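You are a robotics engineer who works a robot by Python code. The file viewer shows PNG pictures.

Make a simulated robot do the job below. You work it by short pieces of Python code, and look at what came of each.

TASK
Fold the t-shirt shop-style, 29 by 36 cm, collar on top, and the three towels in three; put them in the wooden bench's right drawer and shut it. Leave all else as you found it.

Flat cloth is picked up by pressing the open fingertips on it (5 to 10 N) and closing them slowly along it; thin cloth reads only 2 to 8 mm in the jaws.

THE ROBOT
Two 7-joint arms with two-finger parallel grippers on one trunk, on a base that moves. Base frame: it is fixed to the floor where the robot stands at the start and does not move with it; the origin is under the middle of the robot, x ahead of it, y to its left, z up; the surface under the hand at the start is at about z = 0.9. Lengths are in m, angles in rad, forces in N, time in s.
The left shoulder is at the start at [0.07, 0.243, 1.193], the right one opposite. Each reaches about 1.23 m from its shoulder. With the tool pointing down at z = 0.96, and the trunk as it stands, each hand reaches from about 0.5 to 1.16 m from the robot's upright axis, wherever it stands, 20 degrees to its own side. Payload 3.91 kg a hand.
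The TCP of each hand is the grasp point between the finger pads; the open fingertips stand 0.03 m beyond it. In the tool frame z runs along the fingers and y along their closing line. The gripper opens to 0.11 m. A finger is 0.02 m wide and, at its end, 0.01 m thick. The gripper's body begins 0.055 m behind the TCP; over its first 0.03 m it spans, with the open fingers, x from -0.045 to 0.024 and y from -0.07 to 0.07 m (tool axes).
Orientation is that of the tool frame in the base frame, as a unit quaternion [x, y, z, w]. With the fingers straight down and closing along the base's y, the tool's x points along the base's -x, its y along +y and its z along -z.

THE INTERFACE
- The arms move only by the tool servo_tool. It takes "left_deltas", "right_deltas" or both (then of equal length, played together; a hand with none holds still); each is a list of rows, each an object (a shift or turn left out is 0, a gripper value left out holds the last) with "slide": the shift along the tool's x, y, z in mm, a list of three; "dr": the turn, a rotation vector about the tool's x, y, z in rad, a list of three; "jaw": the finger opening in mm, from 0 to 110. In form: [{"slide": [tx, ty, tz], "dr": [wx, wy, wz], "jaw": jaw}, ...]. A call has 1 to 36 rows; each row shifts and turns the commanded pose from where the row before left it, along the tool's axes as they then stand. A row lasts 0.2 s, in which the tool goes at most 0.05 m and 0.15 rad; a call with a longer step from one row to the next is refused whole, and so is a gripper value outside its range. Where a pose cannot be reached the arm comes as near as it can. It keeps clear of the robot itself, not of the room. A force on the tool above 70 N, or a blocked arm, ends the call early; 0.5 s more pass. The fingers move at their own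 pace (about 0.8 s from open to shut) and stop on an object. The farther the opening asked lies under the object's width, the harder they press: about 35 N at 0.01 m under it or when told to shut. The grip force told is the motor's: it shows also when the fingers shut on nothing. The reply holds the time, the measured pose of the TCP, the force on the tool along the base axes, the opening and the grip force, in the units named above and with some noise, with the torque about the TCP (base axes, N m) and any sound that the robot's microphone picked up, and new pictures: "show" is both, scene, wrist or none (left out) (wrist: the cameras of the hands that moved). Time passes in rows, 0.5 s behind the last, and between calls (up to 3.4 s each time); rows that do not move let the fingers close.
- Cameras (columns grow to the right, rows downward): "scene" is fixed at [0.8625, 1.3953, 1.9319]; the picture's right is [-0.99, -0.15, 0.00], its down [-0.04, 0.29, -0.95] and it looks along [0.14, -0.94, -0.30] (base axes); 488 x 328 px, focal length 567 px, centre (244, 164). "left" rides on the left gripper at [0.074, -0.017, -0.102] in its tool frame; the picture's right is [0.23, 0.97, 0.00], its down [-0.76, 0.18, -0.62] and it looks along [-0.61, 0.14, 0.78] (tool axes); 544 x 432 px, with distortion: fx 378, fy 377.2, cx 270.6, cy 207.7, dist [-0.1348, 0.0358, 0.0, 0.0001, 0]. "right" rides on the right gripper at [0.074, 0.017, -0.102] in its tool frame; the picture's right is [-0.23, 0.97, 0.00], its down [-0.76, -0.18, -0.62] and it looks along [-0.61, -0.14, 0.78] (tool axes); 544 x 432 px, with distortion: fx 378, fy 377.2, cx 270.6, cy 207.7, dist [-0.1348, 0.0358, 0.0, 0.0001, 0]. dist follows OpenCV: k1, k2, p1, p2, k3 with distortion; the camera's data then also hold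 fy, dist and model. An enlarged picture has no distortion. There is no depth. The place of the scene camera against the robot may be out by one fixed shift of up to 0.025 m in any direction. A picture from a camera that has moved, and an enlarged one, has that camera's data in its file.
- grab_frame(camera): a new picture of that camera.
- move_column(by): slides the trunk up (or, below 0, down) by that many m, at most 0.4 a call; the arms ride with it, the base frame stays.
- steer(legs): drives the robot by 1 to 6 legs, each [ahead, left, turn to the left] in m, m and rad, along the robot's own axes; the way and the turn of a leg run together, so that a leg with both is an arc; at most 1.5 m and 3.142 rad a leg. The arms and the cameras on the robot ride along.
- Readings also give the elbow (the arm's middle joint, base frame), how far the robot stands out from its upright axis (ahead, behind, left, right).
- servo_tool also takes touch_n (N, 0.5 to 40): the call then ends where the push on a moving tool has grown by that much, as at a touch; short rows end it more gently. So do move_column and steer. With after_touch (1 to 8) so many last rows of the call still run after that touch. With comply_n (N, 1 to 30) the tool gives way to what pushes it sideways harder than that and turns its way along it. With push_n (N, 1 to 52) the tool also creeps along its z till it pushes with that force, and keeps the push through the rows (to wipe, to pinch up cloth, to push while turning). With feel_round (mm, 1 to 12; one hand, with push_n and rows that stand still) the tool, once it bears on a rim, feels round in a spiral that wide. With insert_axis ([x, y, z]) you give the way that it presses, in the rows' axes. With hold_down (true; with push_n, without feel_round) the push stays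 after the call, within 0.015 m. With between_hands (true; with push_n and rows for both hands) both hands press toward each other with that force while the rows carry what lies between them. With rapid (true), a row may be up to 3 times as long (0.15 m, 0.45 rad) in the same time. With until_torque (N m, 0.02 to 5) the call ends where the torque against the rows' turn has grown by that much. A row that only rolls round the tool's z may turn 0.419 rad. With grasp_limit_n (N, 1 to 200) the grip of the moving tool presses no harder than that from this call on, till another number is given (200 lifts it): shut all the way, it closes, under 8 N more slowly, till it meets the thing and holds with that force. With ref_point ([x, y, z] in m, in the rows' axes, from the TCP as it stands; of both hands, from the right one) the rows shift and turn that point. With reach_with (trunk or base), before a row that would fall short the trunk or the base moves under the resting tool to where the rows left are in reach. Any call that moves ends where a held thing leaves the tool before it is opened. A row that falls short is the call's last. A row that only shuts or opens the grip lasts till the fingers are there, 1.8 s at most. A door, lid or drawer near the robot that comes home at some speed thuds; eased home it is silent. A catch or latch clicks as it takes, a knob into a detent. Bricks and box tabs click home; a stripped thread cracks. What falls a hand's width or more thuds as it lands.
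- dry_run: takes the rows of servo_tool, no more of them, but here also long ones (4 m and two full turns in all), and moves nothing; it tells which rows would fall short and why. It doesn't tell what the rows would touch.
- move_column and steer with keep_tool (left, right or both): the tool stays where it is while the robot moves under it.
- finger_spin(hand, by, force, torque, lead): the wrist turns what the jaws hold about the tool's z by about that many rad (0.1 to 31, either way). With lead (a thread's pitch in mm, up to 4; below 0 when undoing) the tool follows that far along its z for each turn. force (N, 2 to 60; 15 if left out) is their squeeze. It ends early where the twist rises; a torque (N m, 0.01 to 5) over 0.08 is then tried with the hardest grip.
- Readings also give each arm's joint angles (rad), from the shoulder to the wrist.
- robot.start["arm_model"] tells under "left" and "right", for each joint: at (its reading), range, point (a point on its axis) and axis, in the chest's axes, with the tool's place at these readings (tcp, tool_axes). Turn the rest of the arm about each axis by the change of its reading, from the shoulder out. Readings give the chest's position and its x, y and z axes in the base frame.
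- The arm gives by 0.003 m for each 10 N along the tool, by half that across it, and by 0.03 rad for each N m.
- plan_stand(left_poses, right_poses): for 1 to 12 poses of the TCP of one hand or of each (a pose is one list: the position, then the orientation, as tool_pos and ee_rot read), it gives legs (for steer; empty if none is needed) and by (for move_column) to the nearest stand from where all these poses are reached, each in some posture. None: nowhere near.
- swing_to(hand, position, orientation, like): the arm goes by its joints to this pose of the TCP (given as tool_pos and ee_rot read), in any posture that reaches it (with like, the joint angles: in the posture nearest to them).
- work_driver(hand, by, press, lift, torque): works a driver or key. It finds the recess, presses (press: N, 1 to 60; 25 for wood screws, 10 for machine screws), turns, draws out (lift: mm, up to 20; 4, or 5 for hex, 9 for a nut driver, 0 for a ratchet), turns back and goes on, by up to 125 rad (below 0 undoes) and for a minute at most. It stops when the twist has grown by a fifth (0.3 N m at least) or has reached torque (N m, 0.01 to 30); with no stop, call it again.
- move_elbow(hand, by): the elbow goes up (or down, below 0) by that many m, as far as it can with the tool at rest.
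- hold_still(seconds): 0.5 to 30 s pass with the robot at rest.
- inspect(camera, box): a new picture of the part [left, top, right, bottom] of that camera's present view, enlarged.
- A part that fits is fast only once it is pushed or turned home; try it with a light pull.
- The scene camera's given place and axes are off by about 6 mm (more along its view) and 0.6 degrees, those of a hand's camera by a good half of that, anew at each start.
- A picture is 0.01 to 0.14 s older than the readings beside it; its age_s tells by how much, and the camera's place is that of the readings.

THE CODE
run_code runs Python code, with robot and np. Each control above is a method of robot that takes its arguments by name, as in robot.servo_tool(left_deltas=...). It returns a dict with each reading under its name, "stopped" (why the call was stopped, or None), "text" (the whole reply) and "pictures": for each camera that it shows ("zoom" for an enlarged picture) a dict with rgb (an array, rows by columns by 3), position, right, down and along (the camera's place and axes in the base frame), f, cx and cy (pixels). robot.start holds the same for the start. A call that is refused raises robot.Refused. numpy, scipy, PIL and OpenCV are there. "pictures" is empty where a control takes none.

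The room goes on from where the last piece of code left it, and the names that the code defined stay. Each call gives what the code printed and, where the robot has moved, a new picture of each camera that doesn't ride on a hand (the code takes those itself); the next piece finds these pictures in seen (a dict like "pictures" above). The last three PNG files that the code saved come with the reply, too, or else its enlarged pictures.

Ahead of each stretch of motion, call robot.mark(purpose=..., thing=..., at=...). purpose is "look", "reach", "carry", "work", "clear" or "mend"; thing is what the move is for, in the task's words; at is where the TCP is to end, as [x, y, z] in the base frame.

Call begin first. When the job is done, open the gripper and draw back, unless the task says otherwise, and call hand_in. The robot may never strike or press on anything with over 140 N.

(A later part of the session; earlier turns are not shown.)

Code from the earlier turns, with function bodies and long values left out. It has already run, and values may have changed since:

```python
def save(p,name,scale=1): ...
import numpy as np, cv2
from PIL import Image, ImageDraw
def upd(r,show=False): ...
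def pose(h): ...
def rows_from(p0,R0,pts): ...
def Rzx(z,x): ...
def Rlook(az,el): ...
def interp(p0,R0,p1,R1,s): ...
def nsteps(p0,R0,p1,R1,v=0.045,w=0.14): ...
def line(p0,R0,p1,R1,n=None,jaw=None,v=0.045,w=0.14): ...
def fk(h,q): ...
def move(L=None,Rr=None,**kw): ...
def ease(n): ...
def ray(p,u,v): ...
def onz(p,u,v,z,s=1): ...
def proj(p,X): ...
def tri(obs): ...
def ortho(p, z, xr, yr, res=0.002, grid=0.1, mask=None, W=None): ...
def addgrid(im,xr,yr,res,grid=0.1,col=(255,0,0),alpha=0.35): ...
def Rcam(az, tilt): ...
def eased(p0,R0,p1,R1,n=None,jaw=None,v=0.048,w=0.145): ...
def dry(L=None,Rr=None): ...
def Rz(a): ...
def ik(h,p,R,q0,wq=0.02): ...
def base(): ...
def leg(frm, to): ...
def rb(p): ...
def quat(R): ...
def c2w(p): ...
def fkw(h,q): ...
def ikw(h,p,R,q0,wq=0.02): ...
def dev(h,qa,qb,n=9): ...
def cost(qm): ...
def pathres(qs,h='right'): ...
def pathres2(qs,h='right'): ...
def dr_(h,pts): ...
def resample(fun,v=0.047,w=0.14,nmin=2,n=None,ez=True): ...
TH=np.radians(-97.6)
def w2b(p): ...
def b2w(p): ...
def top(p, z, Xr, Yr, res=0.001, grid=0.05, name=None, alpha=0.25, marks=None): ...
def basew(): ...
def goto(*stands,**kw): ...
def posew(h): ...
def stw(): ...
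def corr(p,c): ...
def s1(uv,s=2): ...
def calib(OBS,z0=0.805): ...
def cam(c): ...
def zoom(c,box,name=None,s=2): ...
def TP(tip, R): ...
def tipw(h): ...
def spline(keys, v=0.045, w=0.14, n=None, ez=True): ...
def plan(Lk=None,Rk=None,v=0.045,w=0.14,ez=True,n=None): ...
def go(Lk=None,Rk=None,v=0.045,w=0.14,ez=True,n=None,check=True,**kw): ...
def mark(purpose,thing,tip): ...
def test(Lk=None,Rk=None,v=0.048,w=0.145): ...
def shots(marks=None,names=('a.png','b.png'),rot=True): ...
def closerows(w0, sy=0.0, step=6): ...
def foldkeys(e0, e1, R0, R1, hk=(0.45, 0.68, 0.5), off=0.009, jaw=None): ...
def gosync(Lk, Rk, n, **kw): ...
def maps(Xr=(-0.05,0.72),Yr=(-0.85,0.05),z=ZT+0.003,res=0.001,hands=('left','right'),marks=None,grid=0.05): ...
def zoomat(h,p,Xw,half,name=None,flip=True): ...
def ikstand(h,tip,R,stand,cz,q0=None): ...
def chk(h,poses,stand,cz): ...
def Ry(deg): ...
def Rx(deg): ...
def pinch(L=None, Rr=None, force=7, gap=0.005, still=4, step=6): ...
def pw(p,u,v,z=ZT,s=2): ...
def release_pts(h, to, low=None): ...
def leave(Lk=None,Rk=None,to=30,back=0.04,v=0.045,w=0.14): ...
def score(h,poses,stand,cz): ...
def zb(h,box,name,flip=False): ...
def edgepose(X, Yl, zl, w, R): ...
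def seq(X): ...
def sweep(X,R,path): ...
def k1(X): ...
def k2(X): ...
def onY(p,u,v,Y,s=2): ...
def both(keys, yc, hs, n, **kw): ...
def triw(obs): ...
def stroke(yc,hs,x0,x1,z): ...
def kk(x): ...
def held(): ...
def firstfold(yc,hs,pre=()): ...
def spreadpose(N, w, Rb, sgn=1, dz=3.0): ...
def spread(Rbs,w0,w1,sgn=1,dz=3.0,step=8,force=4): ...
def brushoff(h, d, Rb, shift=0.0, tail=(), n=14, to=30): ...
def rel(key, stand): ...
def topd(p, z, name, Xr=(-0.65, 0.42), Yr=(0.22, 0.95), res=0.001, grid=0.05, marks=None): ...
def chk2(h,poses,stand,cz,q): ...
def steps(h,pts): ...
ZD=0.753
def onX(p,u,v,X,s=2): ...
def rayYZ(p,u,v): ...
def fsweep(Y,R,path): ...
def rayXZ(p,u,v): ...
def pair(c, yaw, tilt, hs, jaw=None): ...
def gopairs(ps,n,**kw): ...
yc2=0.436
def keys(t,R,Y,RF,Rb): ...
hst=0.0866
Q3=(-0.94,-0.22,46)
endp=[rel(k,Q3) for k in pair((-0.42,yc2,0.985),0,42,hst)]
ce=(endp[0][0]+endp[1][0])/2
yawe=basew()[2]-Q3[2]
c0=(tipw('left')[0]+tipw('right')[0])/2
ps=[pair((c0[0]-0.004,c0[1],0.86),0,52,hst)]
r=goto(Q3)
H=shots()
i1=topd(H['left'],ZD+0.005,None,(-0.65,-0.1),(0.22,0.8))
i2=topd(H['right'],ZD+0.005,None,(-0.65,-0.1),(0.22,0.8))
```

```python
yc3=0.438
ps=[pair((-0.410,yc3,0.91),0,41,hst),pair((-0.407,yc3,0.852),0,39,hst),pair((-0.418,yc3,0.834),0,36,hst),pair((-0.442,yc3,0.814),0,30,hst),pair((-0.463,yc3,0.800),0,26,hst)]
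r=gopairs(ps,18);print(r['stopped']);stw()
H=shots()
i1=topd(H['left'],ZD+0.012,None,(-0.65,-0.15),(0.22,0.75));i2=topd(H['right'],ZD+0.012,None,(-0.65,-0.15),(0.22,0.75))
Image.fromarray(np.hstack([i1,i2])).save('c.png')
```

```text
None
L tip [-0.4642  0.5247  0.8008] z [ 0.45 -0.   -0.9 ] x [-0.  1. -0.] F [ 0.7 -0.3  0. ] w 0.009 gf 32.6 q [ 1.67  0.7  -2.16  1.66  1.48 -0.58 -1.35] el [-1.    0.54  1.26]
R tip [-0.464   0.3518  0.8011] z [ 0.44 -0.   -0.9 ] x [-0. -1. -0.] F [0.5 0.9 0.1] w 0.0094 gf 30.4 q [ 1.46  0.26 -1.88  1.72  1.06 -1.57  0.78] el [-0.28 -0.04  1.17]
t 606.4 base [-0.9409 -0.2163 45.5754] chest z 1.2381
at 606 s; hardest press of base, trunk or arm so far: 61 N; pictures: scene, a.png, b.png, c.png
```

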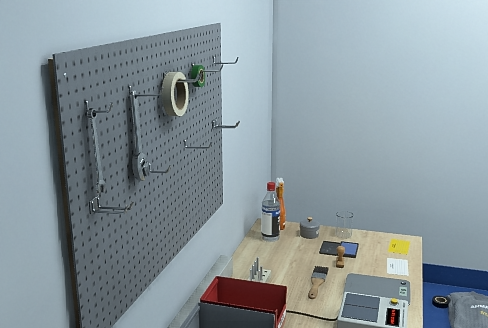

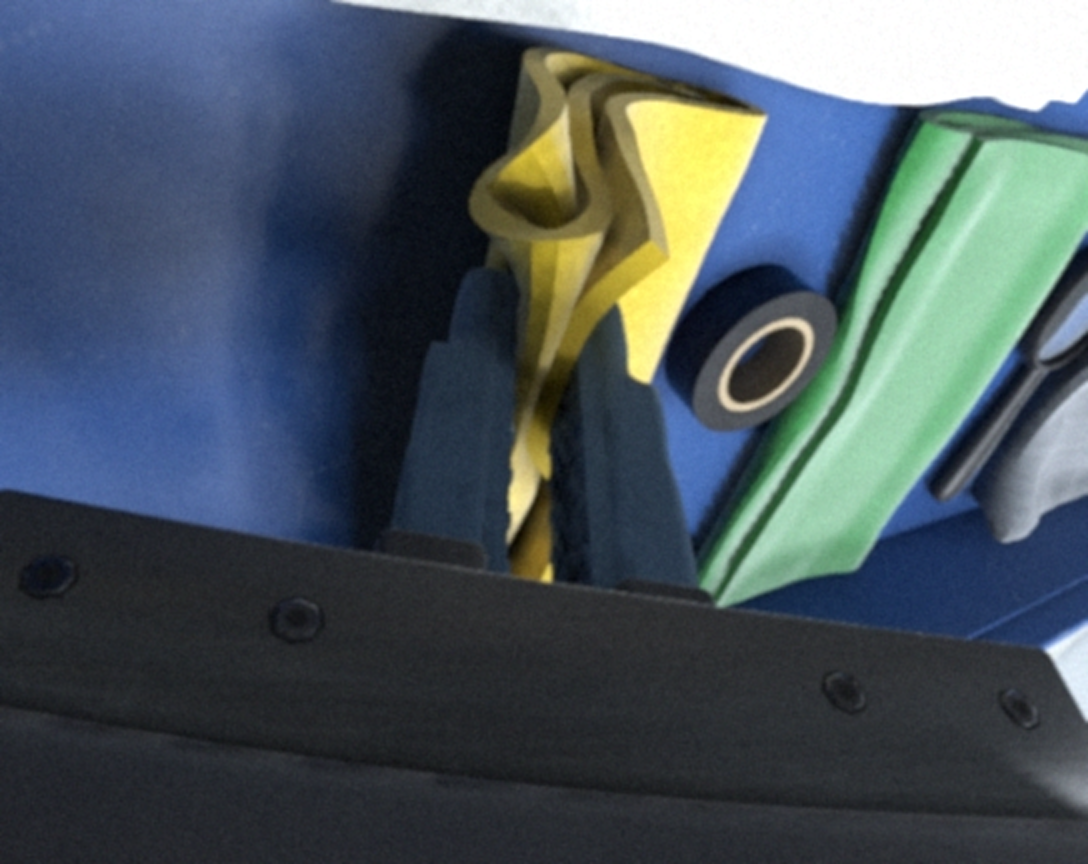

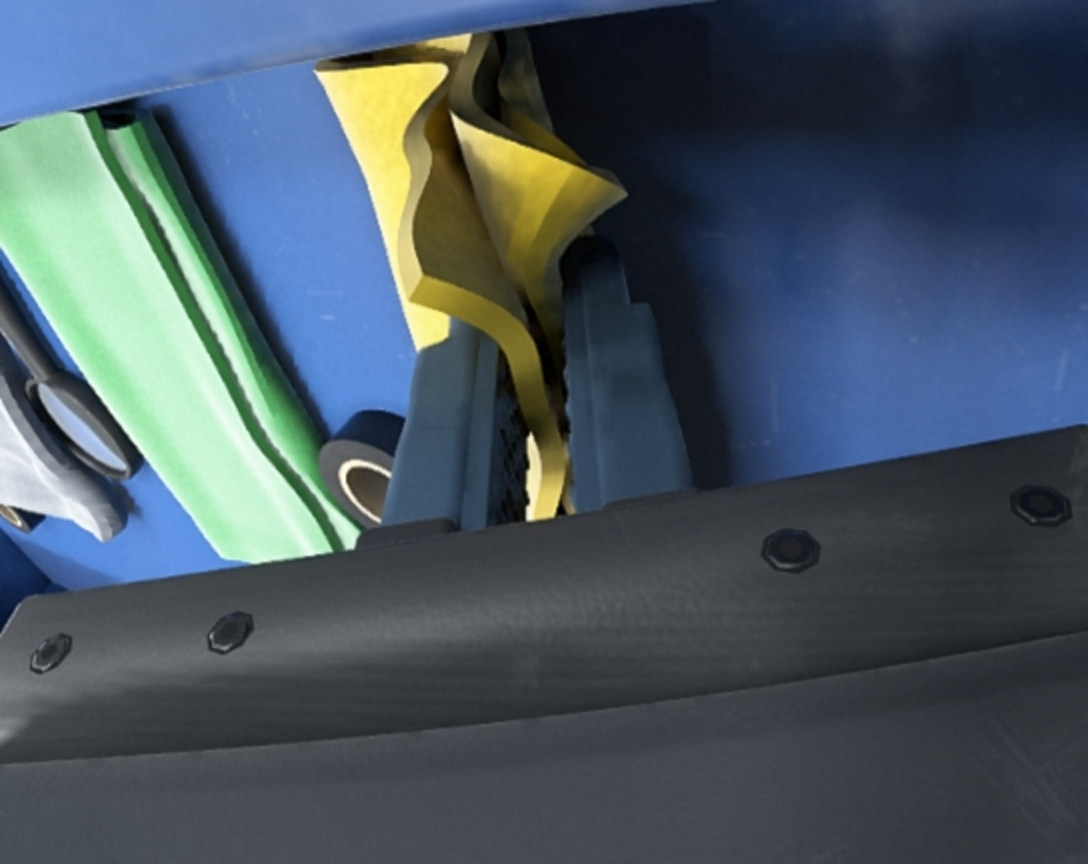

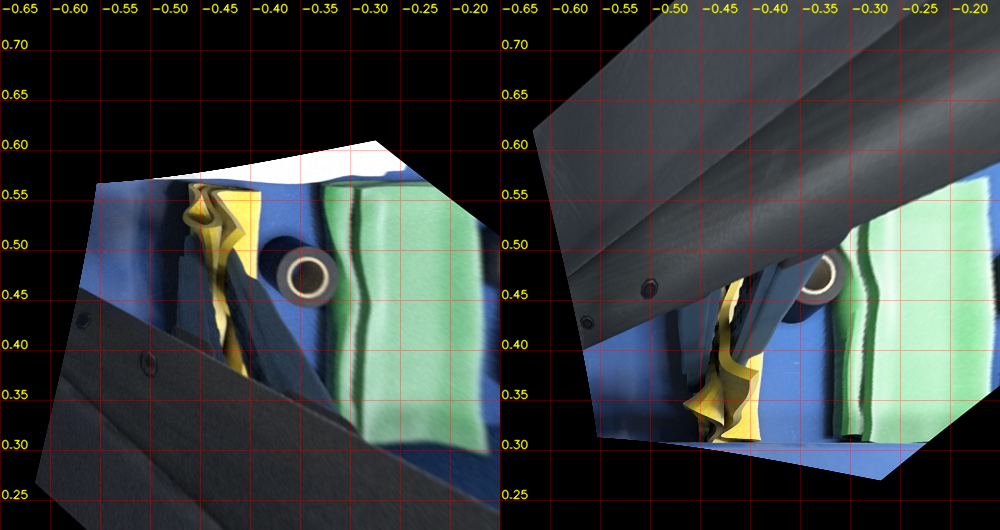

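```python
a,b=pair((-0.486,yc3,0.788),0,22.5,hst)
r=gosync([a],[b],4,touch_n=3);print(r['stopped']);stw()
H=shots()
i1=topd(H['left'],ZD+0.012,None,(-0.65,-0.15),(0.22,0.75));i2=topd(H['right'],ZD+0.012,None,(-0.65,-0.15),(0.22,0.75))
Image.fromarray(np.hstack([i1,i2])).save('c.png')
```

```text
None
L tip [-0.486   0.5246  0.7881] z [ 0.38 -0.   -0.92] x [0. 1. 0.] F [ 0.8 -0.2 -0.1] w 0.009 gf 32.8 q [ 1.67  0.71 -2.18  1.67  1.49 -0.64 -1.36] el [-1.    0.54  1.26]
R tip [-0.4861  0.3518  0.7881] z [ 0.38  0.   -0.92] x [-0. -1. -0.] F [ 0.3  0.7 -0.1] w 0.0094 gf 30.5 q [ 1.42  0.25 -1.86  1.72  1.08 -1.55  0.79] el [-0.28 -0.03  1.15]
t 607.8 base [-0.9409 -0.2163 45.5754] chest z 1.2381
at 608 s; hardest press of base, trunk or arm so far: 61 N; pictures: scene, a.png, b.png, c.png
```

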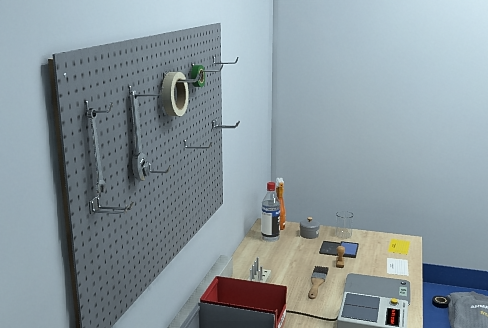

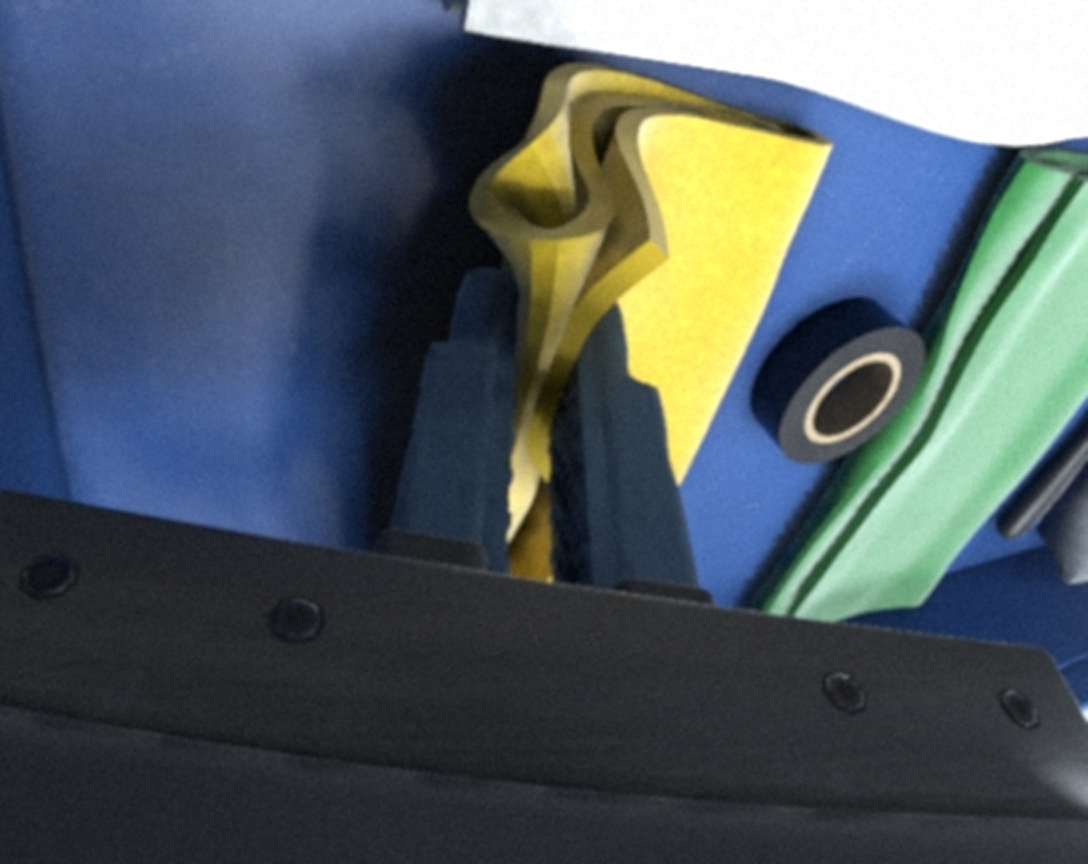

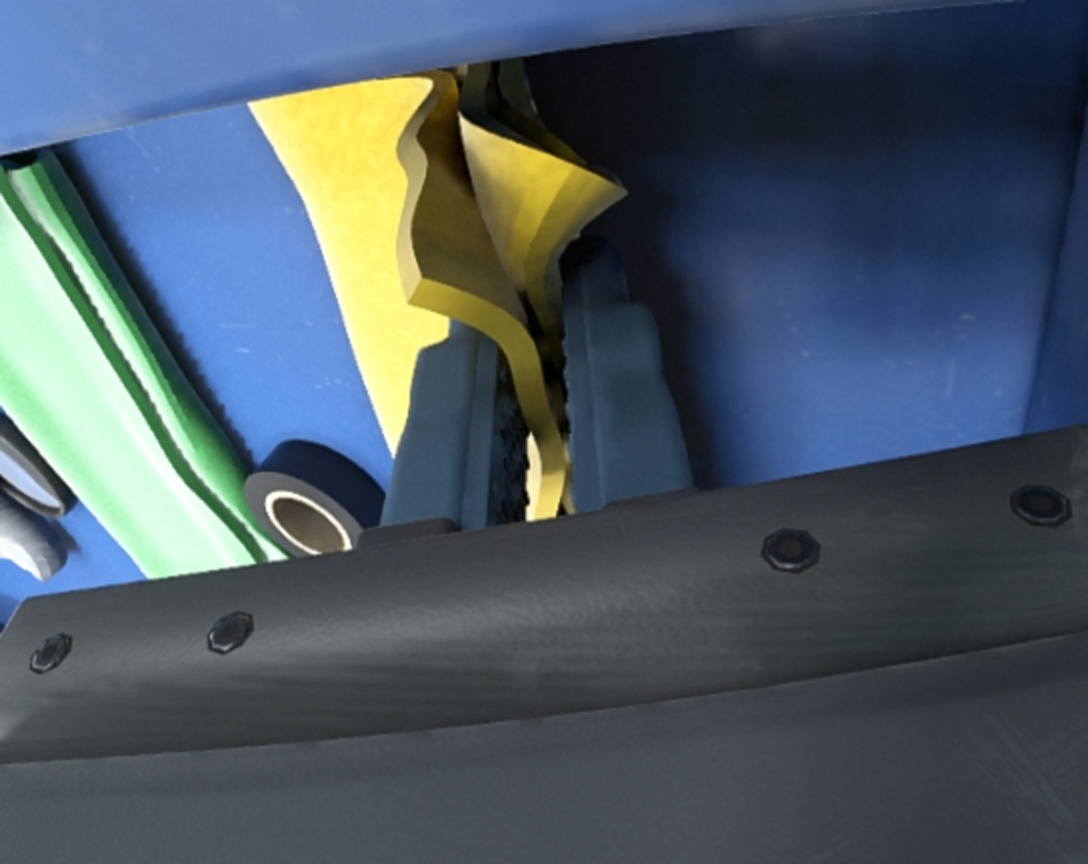

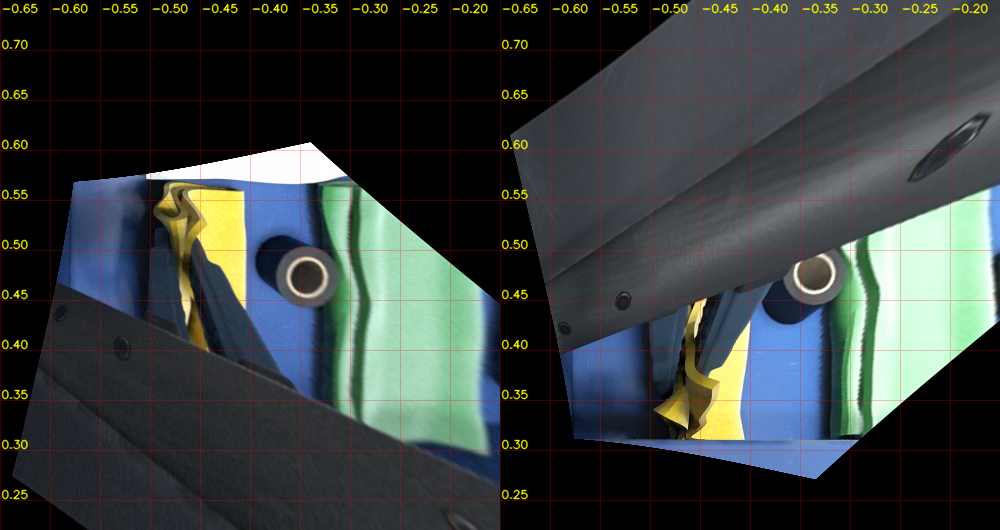

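```python
ks=[pair((-0.515,yc3,0.828),0,22.5,hst,26),pair((-0.527,yc3,0.875),2,22.5,hst,26),pair((-0.515,yc3,0.945),6,22.5,hst,26)]
mark('clear','yellow towel',(-0.515,yc3,0.945))
r=leave([k[0] for k in ks],[k[1] for k in ks],to=26,back=0.018);print(r['stopped']);stw()
H=shots()
i1=topd(H['left'],ZD+0.015,None,(-0.65,-0.1),(0.22,0.8));i2=topd(H['right'],ZD+0.015,None,(-0.65,-0.1),(0.22,0.8))
Image.fromarray(np.hstack([i1,i2])).save('c.png')
```

```text
None
L tip [-0.5225  0.5224  0.9455] z [ 0.38  0.04 -0.92] x [-0.11  0.99 -0.  ] F [ 0.6 -0.2  0.1] w 0.0259 gf 0.0 q [ 1.84  0.85 -2.09  1.85  1.52 -0.84 -1.24] el [-1.08  0.54  1.32]
R tip [-0.5054  0.3511  0.9454] z [ 0.37  0.04 -0.93] x [ 0.11 -0.99  0.  ] F [0.3 0.7 0.1] w 0.0263 gf 0.1 q [ 1.59  0.28 -1.74  1.84  1.23 -1.65  0.7 ] el [-0.27 -0.04  1.24]
t 610.7 base [-0.9409 -0.2163 45.5754] chest z 1.2389
at 611 s; hardest press of base, trunk or arm so far: 61 N; pictures: scene, a.png, b.png, c.png
```

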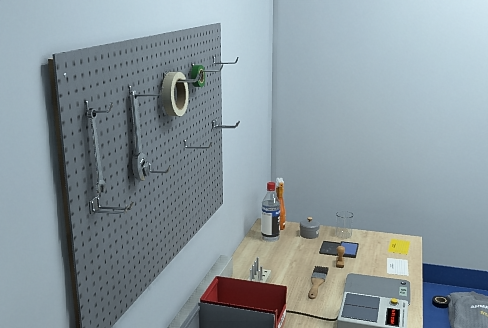

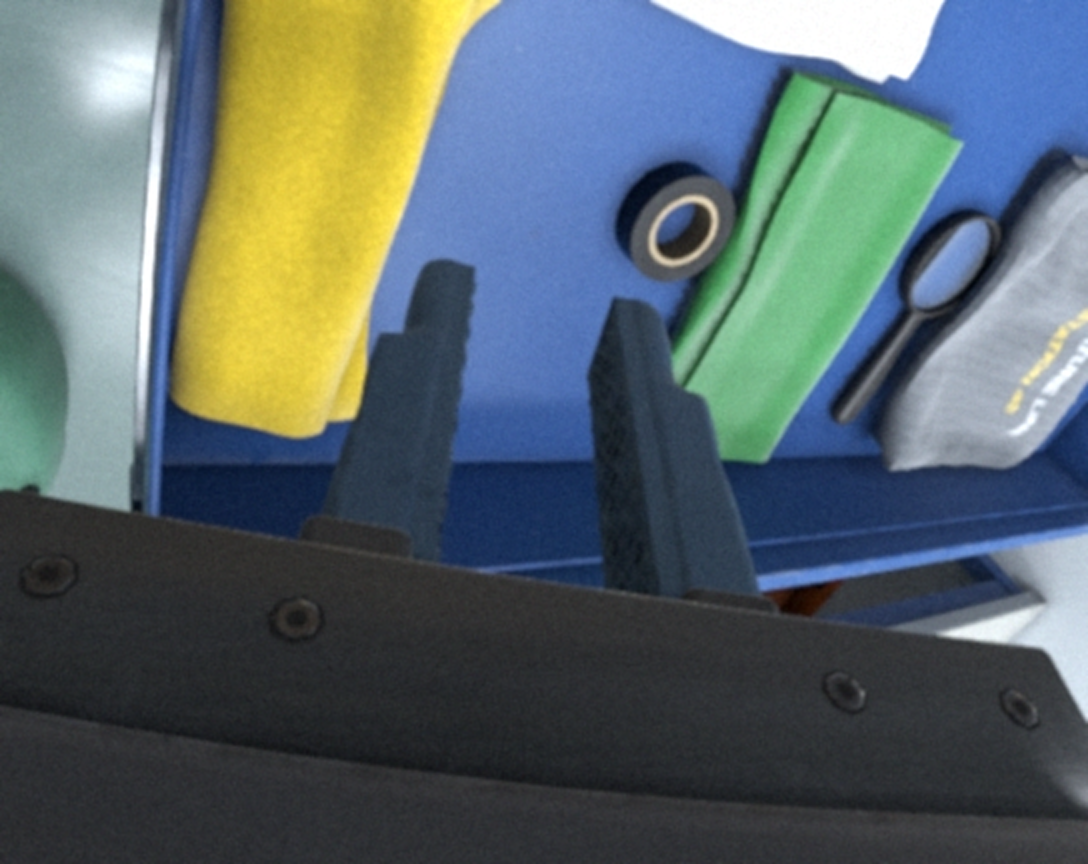

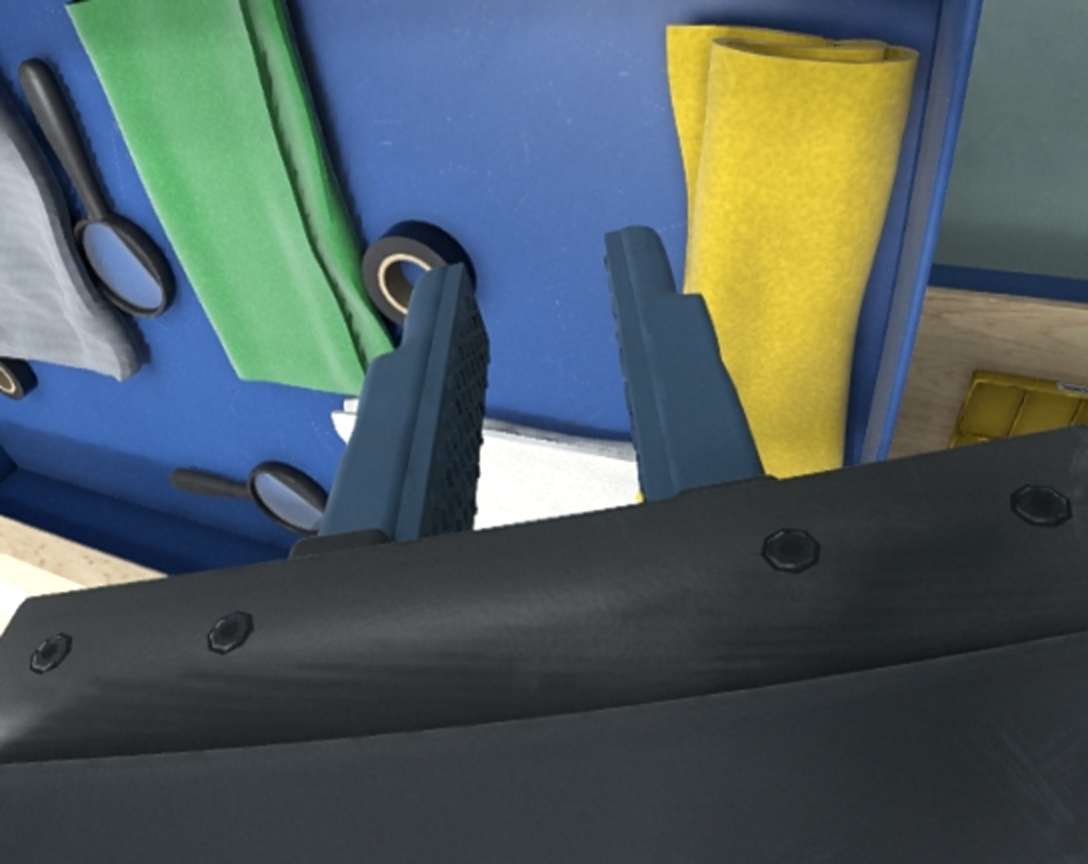

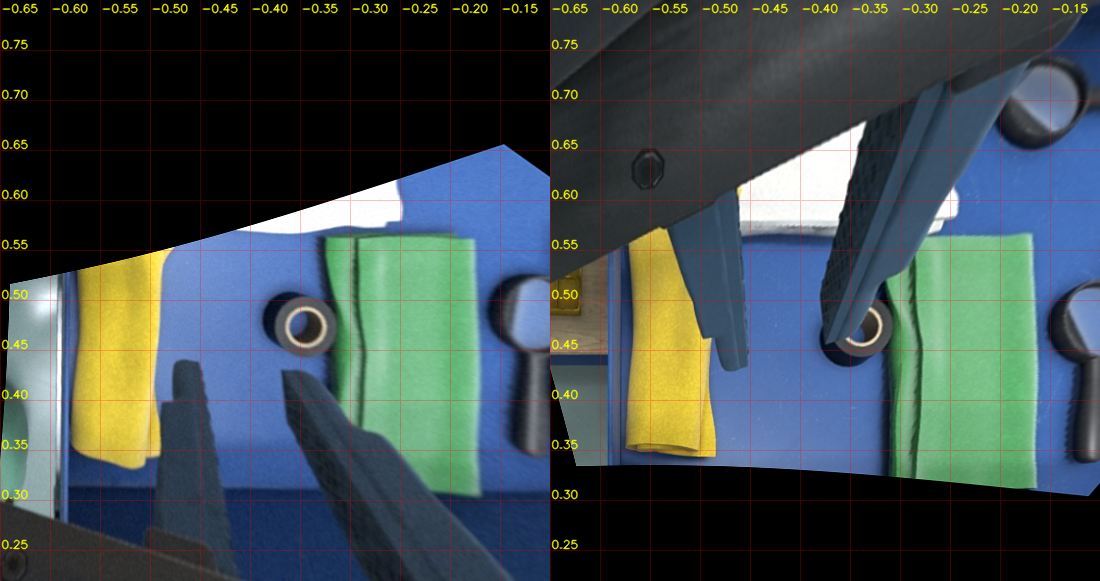

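```python
z1=zb('right',[325,0,475,120],'a.png')
z2=zb('left',[70,130,220,250],'b.png')
z3=zb('left',[90,0,290,160],'c.png')
```

```text
at 611 s; hardest press of base, trunk or arm so far: 61 N; pictures: a.png, b.png, c.png
```

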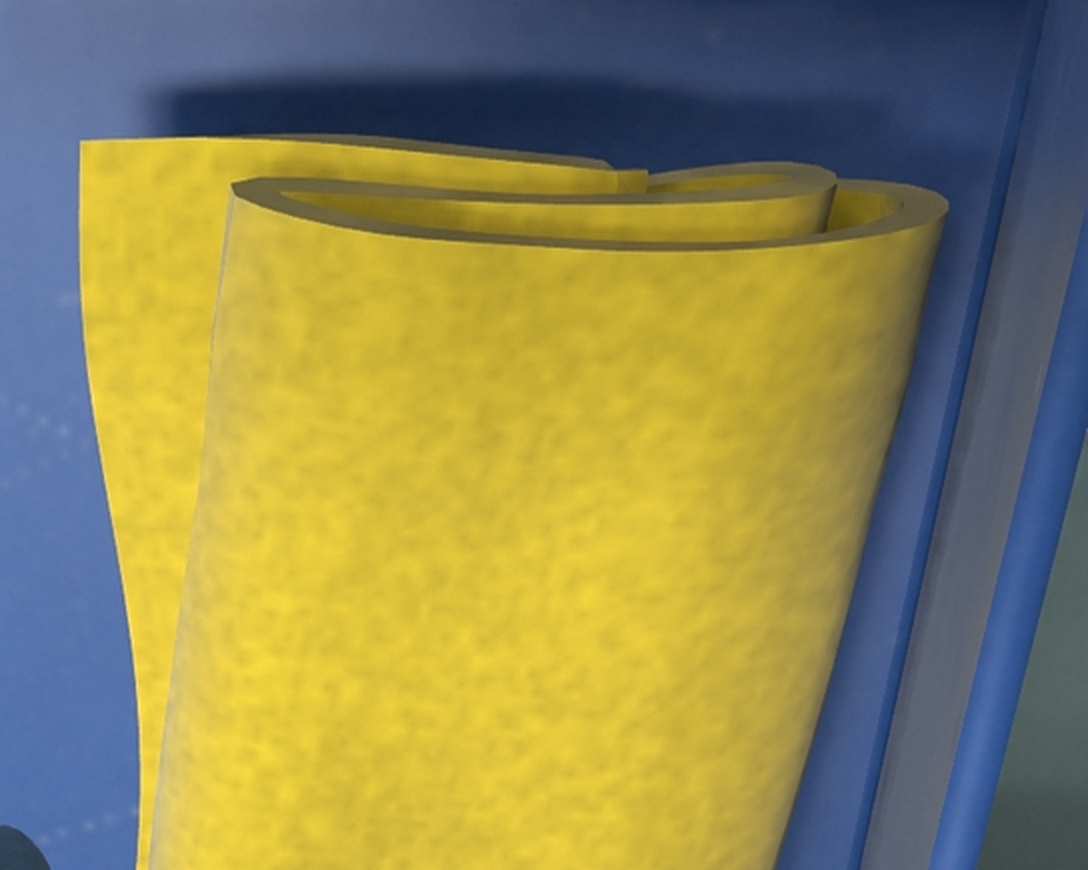

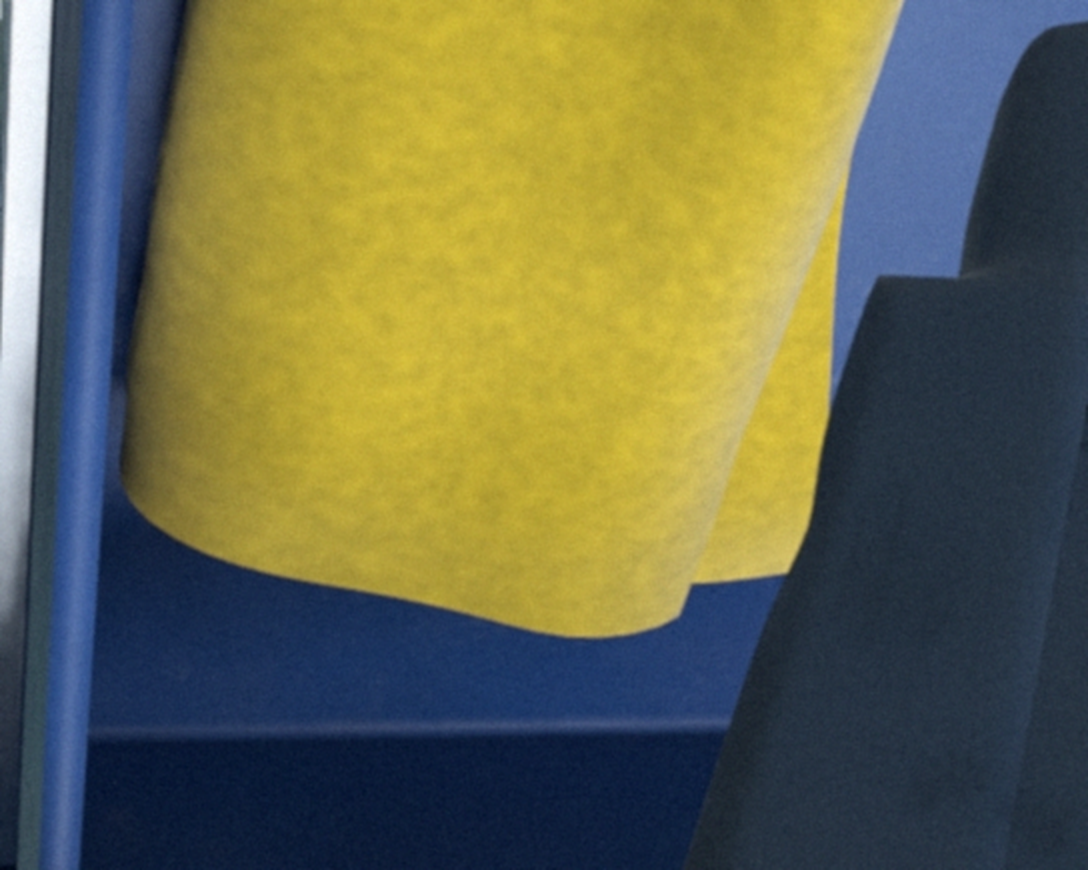

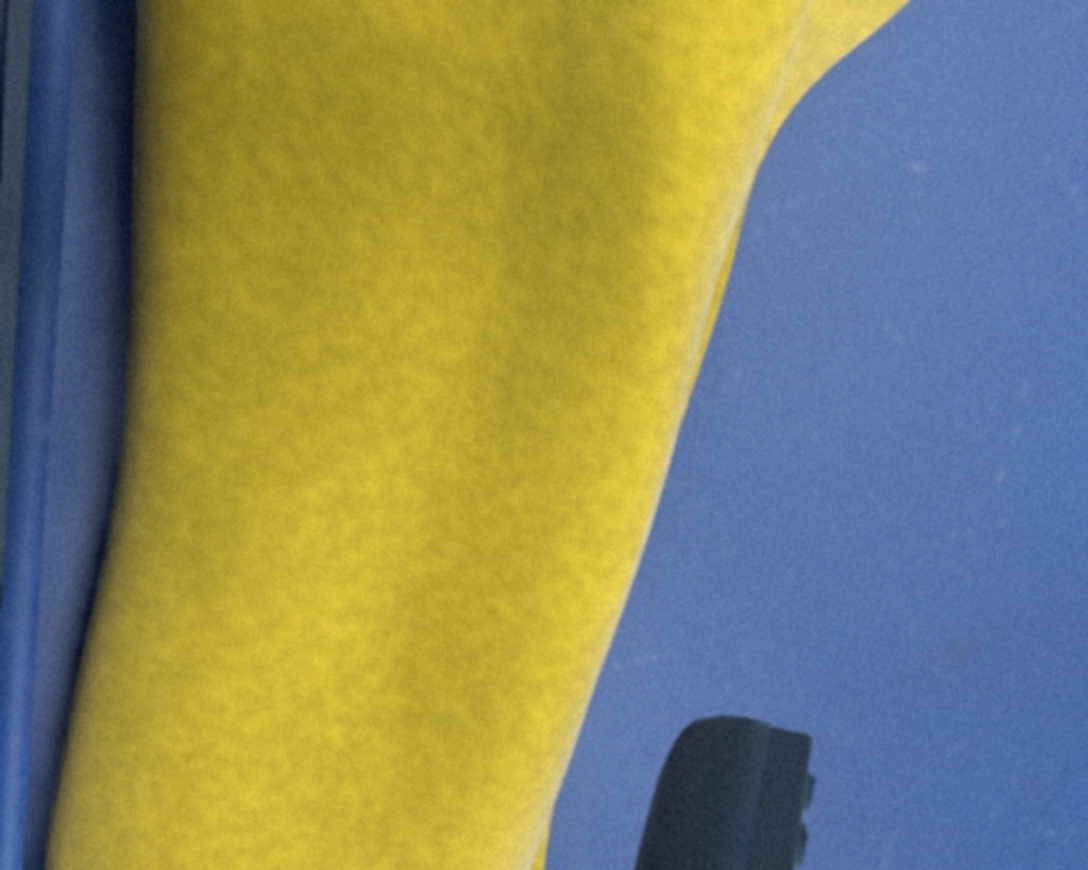

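```python
def zray(z,u,v):
    h_,w_=z['rgb'].shape[:2];uu=(u+0.5)*w_/1088-0.5;vv=(v+0.5)*h_/870-0.5
    o=np.array(z['position']);d=np.array(z['along'])+np.array(z['right'])*(uu-z['cx'])/z['f']+np.array(z['down'])*(vv-z['cy'])/z['f']
    ow=b2w(o);return ow,(b2w(o+d)-ow)/np.linalg.norm(d)
def ztri(obs):
    A=np.zeros((3,3));b=np.zeros(3);rs=[zray(*o) for o in obs]
    for o,d in rs: M=np.eye(3)-np.outer(d,d);A+=M;b+=M@o
    x=np.linalg.solve(A,b);return x.round(4),[round(float(np.linalg.norm(np.cross(x-o,d))),4) for o,d in rs]
def zon(z,u,v,ax,val):
    o,d=zray(z,u,v);return (o+d*(val-o[ax])/d[ax]).round(4)
print('F1',ztri([(z1,232,190),(z2,682,617)]))
print('top mid',ztri([(z1,400,236),(z2,590,638)]))
print('bend',ztri([(z1,946,206),(z2,123,478)]))
print('F2',zon(z1,80,141,2,0.76),'T edge',zon(z1,645,172,2,0.765),'inner bend',zon(z1,836,180,2,0.77))
print('F1 line',[zon(z3,u,v,2,0.777) for u,v in [(805,10),(760,170),(690,400),(590,700),(535,865)]])
print('bend line',[zon(z3,u,v,2,0.77) for u,v in [(137,10),(130,370),(105,570),(48,865)]])
qL=np.array([1.84,0.85,-2.09,1.85,1.52,-0.84,-1.24]);qR=np.array([1.59,0.28,-1.74,1.84,1.23,-1.65,0.7])
for st in [tuple(basew()),(-0.70,-0.27,72),(-0.58,-0.27,79)]:
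    print(np.round(st,2))
    P=[pair((-0.47,0.472,0.88),0,-10,0.07),pair((-0.46,0.472,0.80),0,-38,0.07),pair((-0.52,0.472,0.775),0,-38,0.07),pair((-0.45,0.45,1.04),0,-10,0.07),pair((-0.53,0.437,0.88),0,0,0.07),pair((-0.41,0.437,0.785),0,-35,0.07)]
    chk2('left',[p[0][:2] for p in P],st,1.238,qL);chk2('right',[p[1][:2] for p in P],st,1.238,qR)
```

```text
F1 (array([-0.5068,  0.3463,  0.78  ]), [0.0018, 0.0018])
top mid (array([-0.5234,  0.3495,  0.7877]), [0.0005, 0.0005])
bend (array([-0.5773,  0.3551,  0.7619]), [0.0017, 0.0017])
F2 [-0.4833  0.3461  0.76  ] T edge [-0.5457  0.3502  0.765 ] inner bend [-0.5645  0.3502  0.77  ]
F1 line [array([-0.4902,  0.5547,  0.777 ]), array([-0.4908,  0.5331,  0.777 ]), array([-0.4927,  0.4984,  0.777 ]), array([-0.4971,  0.4451,  0.777 ]), array([-0.4999,  0.4112,  0.777 ])]
bend line [array([-0.5733,  0.5302,  0.77  ]), array([-0.571 ,  0.4841,  0.77  ]), array([-0.5723,  0.4532,  0.77  ]), array([-0.5776,  0.3997,  0.77  ])]
[-0.94 -0.22 45.58]
   l [-0.47   0.542  0.88 ] q [ 1.73  0.51 -2.11  1.43  1.79 -1.32 -1.54] err 0.000 el [-0.91  0.51  1.3 ] margin j3 0.46
   l [-0.46   0.542  0.8  ] q [ 1.57  0.23 -2.2   1.01  1.86 -1.7  -1.67] err 0.000 el [-0.77  0.44  1.22] margin j6 0.30
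   l [-0.52   0.542  0.775] q [ 1.58  0.33 -2.23  1.17  1.84 -1.64 -1.61] err 0.000 el [-0.82  0.47  1.23] margin j3 0.34
   l [-0.45  0.52  1.04] q [ 1.87  0.51 -2.    1.46  1.88 -1.5  -1.51] err 0.000 el [-0.92  0.5   1.37] margin j6 0.50
   l [-0.53   0.507  0.88 ] q [ 1.74  0.7  -2.06  1.71  1.65 -1.17 -1.41] err 0.000 el [-1.01  0.53  1.3 ] margin j3 0.50
   l [-0.41   0.507  0.785] q [ 1.51  0.17 -2.11  0.94  1.81 -1.71 -1.64] err 0.000 el [-0.74  0.42  1.19] margin j6 0.30
   r [-0.47   0.402  0.88 ] q [ 1.36  0.34 -1.55  1.55  1.53 -1.44  0.42] err 0.000 el [-0.27 -0.08  1.14] margin j6 0.56
   r [-0.46   0.402  0.8  ] q [ 1.14  0.35 -1.38  1.31  1.83 -1.41  0.09] err 0.000 el [-0.29 -0.11  1.03] margin j6 0.60
   r [-0.52   0.402  0.775] q [ 1.1   0.32 -1.41  1.37  1.79 -1.35  0.16] err 0.000 el [-0.3  -0.1   1.01] margin j6 0.66
   r [-0.45  0.38  1.04] q [ 1.49  0.39 -1.42  1.62  1.65 -1.62  0.46] err 0.000 el [-0.25 -0.1   1.21] margin j6 0.39
   r [-0.53   0.367  0.88 ] q [ 1.37  0.31 -1.59  1.73  1.37 -1.52  0.64] err 0.000 el [-0.27 -0.07  1.14] margin j6 0.49
   r [-0.41   0.367  0.785] q [ 1.1   0.41 -1.34  1.34  1.76 -1.45  0.05] err 0.000 el [-0.28 -0.14  1.02] margin j6 0.56
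[-0.7  -0.27 72.  ]
   l [-0.47   0.542  0.88 ] q [ 1.72  0.31 -2.07  1.45  1.75 -1.31 -1.75] err 0.000 el [-0.88  0.4   1.31] margin j3 0.49
   l [-0.46   0.542  0.8  ] q [ 1.6   0.03 -2.23  1.12  1.75 -1.65 -1.81] err 0.000 el [-0.73  0.37  1.24] margin j3 0.34
   l [-0.52   0.542  0.775] q [ 1.61  0.12 -2.26  1.23  1.72 -1.59 -1.77] err 0.000 el [-0.78  0.38  1.24] margin j3 0.31
   l [-0.45  0.52  1.04] q [ 1.87  0.32 -1.96  1.51  1.85 -1.48 -1.73] err 0.000 el [-0.89  0.38  1.38] margin j6 0.53
   l [-0.53   0.507  0.88 ] q [ 1.72  0.51 -2.03  1.69  1.65 -1.17 -1.69] err 0.000 el [-0.99  0.39  1.3 ] margin j3 0.54
   l [-0.41   0.507  0.785] q [ 1.55 -0.02 -2.16  1.1   1.72 -1.65 -1.75] err 0.000 el [-0.71  0.36  1.22] margin j6 0.36
   r [-0.47   0.402  0.88 ] q [ 1.36  0.59 -1.58  1.85  1.47 -1.35  0.94] err 0.000 el [-0.05  0.06  1.15] margin j6 0.65
   r [-0.46   0.402  0.8  ] q [ 1.09  0.69 -1.41  1.73  1.74 -1.07  0.54] err 0.000 el [-0.03 -0.01  1.04] margin j4 0.79
   r [-0.52   0.402  0.775] q [ 1.07  0.61 -1.45  1.72  1.67 -1.02  0.62] err 0.000 el [-0.06  0.01  1.03] margin j4 0.79
   r [-0.45  0.38  1.04] q [ 1.51  0.65 -1.46  1.94  1.65 -1.51  0.97] err 0.000 el [-0.03  0.05  1.22] margin j6 0.49
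   r [-0.53   0.367  0.88 ] q [ 1.4   0.48 -1.63  1.92  1.37 -1.49  1.15] err 0.000 el [-0.1   0.11  1.16] margin j6 0.52
   r [-0.41   0.367  0.785] q [ 1.07  0.78 -1.42  1.78  1.7  -1.08  0.52] err 0.000 el [-0.   -0.05  1.05] margin j4 0.73
[-0.58 -0.27 79.  ]
   l [-0.47   0.542  0.88 ] q [ 1.75  0.35 -2.1   1.55  1.71 -1.29 -1.82] err 0.000 el [-0.86  0.37  1.32] margin j3 0.47
   l [-0.46   0.542  0.8  ] q [ 1.65  0.07 -2.26  1.28  1.7  -1.59 -1.81] err 0.000 el [-0.71  0.37  1.26] margin j3 0.31
   l [-0.52   0.542  0.775] q [ 1.65  0.15 -2.3   1.36  1.66 -1.54 -1.8 ] err 0.000 el [-0.76  0.37  1.26] margin j3 0.27
   l [-0.45  0.52  1.04] q [ 1.9   0.37 -1.99  1.61  1.83 -1.45 -1.8 ] err 0.000 el [-0.88  0.35  1.4 ] margin j6 0.56
   l [-0.53   0.507  0.88 ] q [ 1.74  0.56 -2.06  1.76  1.64 -1.16 -1.8 ] err 0.000 el [-0.97  0.34  1.31] margin j3 0.51
   l [-0.41   0.507  0.785] q [ 1.61  0.03 -2.2   1.28  1.69 -1.59 -1.75] err 0.000 el [-0.69  0.36  1.24] margin j3 0.37
   r [-0.47   0.402  0.88 ] q [ 1.35  0.56 -1.58  1.9   1.42 -1.35  1.15] err 0.000 el [0.01 0.15 1.14] margin j4 0.61
   r [-0.46   0.402  0.8  ] q [ 1.07  0.69 -1.44  1.83  1.61 -0.97  0.78] err 0.000 el [0.05 0.06 1.04] margin j4 0.68
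   r [-0.52   0.402  0.775] q [ 1.06  0.6  -1.47  1.8   1.53 -0.94  0.85] err 0.000 el [0.01 0.09 1.02] margin j4 0.71
   r [-0.45  0.38  1.04] q [ 1.52  0.62 -1.47  2.    1.62 -1.49  1.19] err 0.000 el [0.03 0.14 1.22] margin j4 0.51
   r [-0.53   0.367  0.88 ] q [ 1.4   0.41 -1.65  1.93  1.37 -1.49  1.34] err 0.000 el [-0.06  0.2   1.16] margin j6 0.52
   r [-0.41   0.367  0.785] q [ 1.08  0.79 -1.49  1.9   1.59 -0.96  0.77] err 0.000 el [0.09 0.03 1.06] margin j4 0.61
at 611 s; hardest press of base, trunk or arm so far: 61 N; pictures: none, as the robot has not moved
```

```python
ym=0.474;hm=0.072
mark('mend','yellow towel',(-0.52,ym,0.78))
ps=[pair((-0.485,0.458,0.895),2,-8,0.078,40),pair((-0.450,ym,0.815),0,-38,hm,48)]
r=gopairs(ps,12);print(r['stopped']);stw()
H0=H;H=shots()
```

```text
None
L tip [-0.4517  0.5485  0.8132] z [-0.62  0.   -0.79] x [-0.    1.    0.01] F [-0.4 -0.1  0.1] w 0.0479 gf 0.0 q [ 1.61  0.21 -2.25  0.99  1.91 -1.7  -1.69] el [-0.76  0.44  1.23]
R tip [-0.45    0.4038  0.8146] z [-0.61 -0.   -0.79] x [ 0. -1.  0.] F [ 0.4  0.4 -0.5] w 0.0482 gf 0.0 q [ 1.19  0.35 -1.42  1.31  1.87 -1.4   0.08] el [-0.28 -0.1   1.05]
t 614.4 base [-0.9409 -0.2163 45.5754] chest z 1.2373
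at 614 s; hardest press of base, trunk or arm so far: 61 N; pictures: scene, a.png, b.png
```

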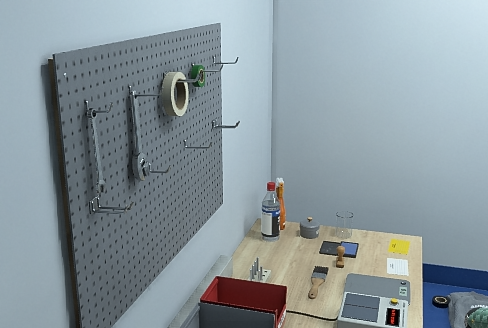

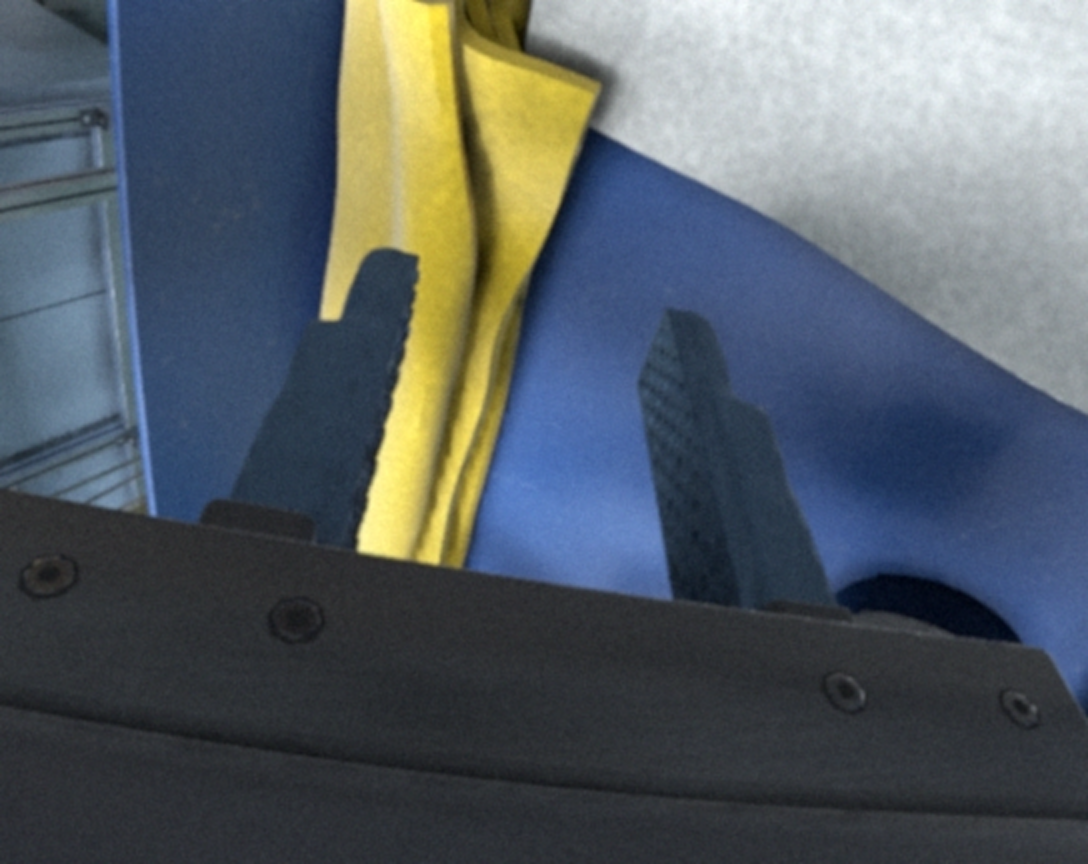

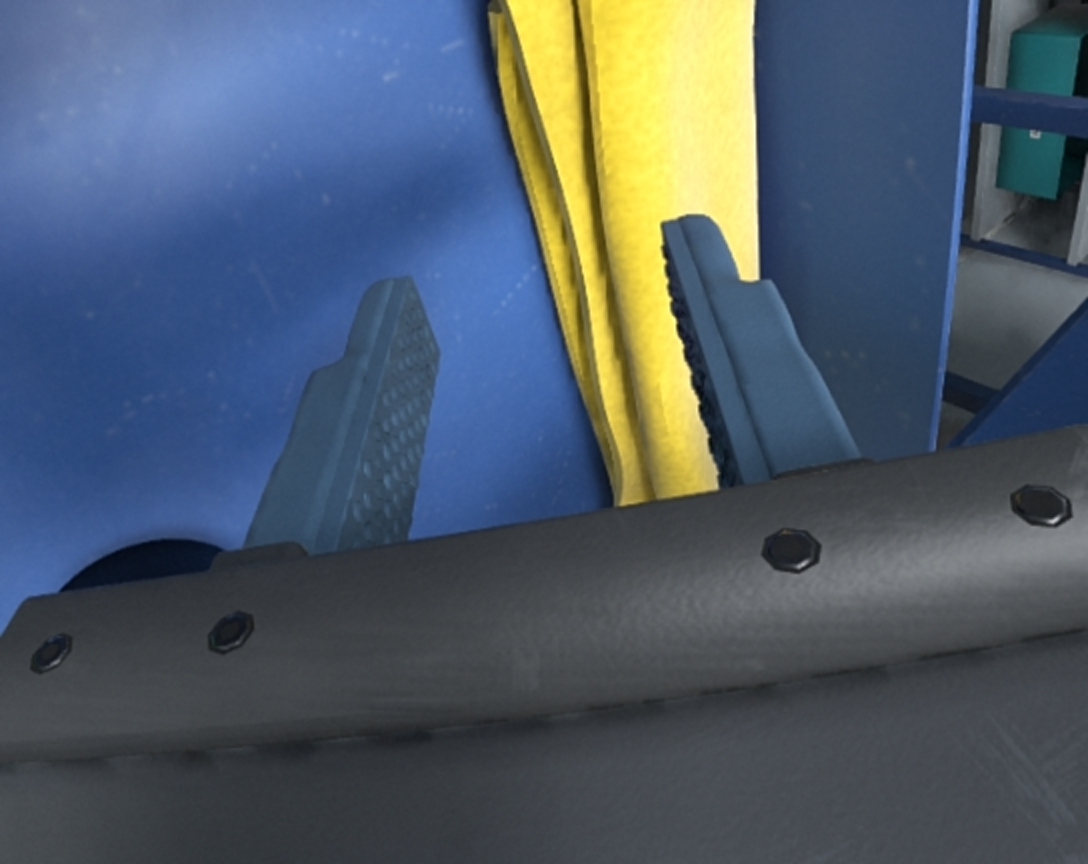

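```python
y1=zb('left',[160,0,320,128],'a.png')
y2=zb('left',[160,130,360,290],'b.png')
y3=zb('right',[220,0,380,128],'c.png')
```

```text
at 614 s; hardest press of base, trunk or arm so far: 61 N; pictures: a.png, b.png, c.png
```

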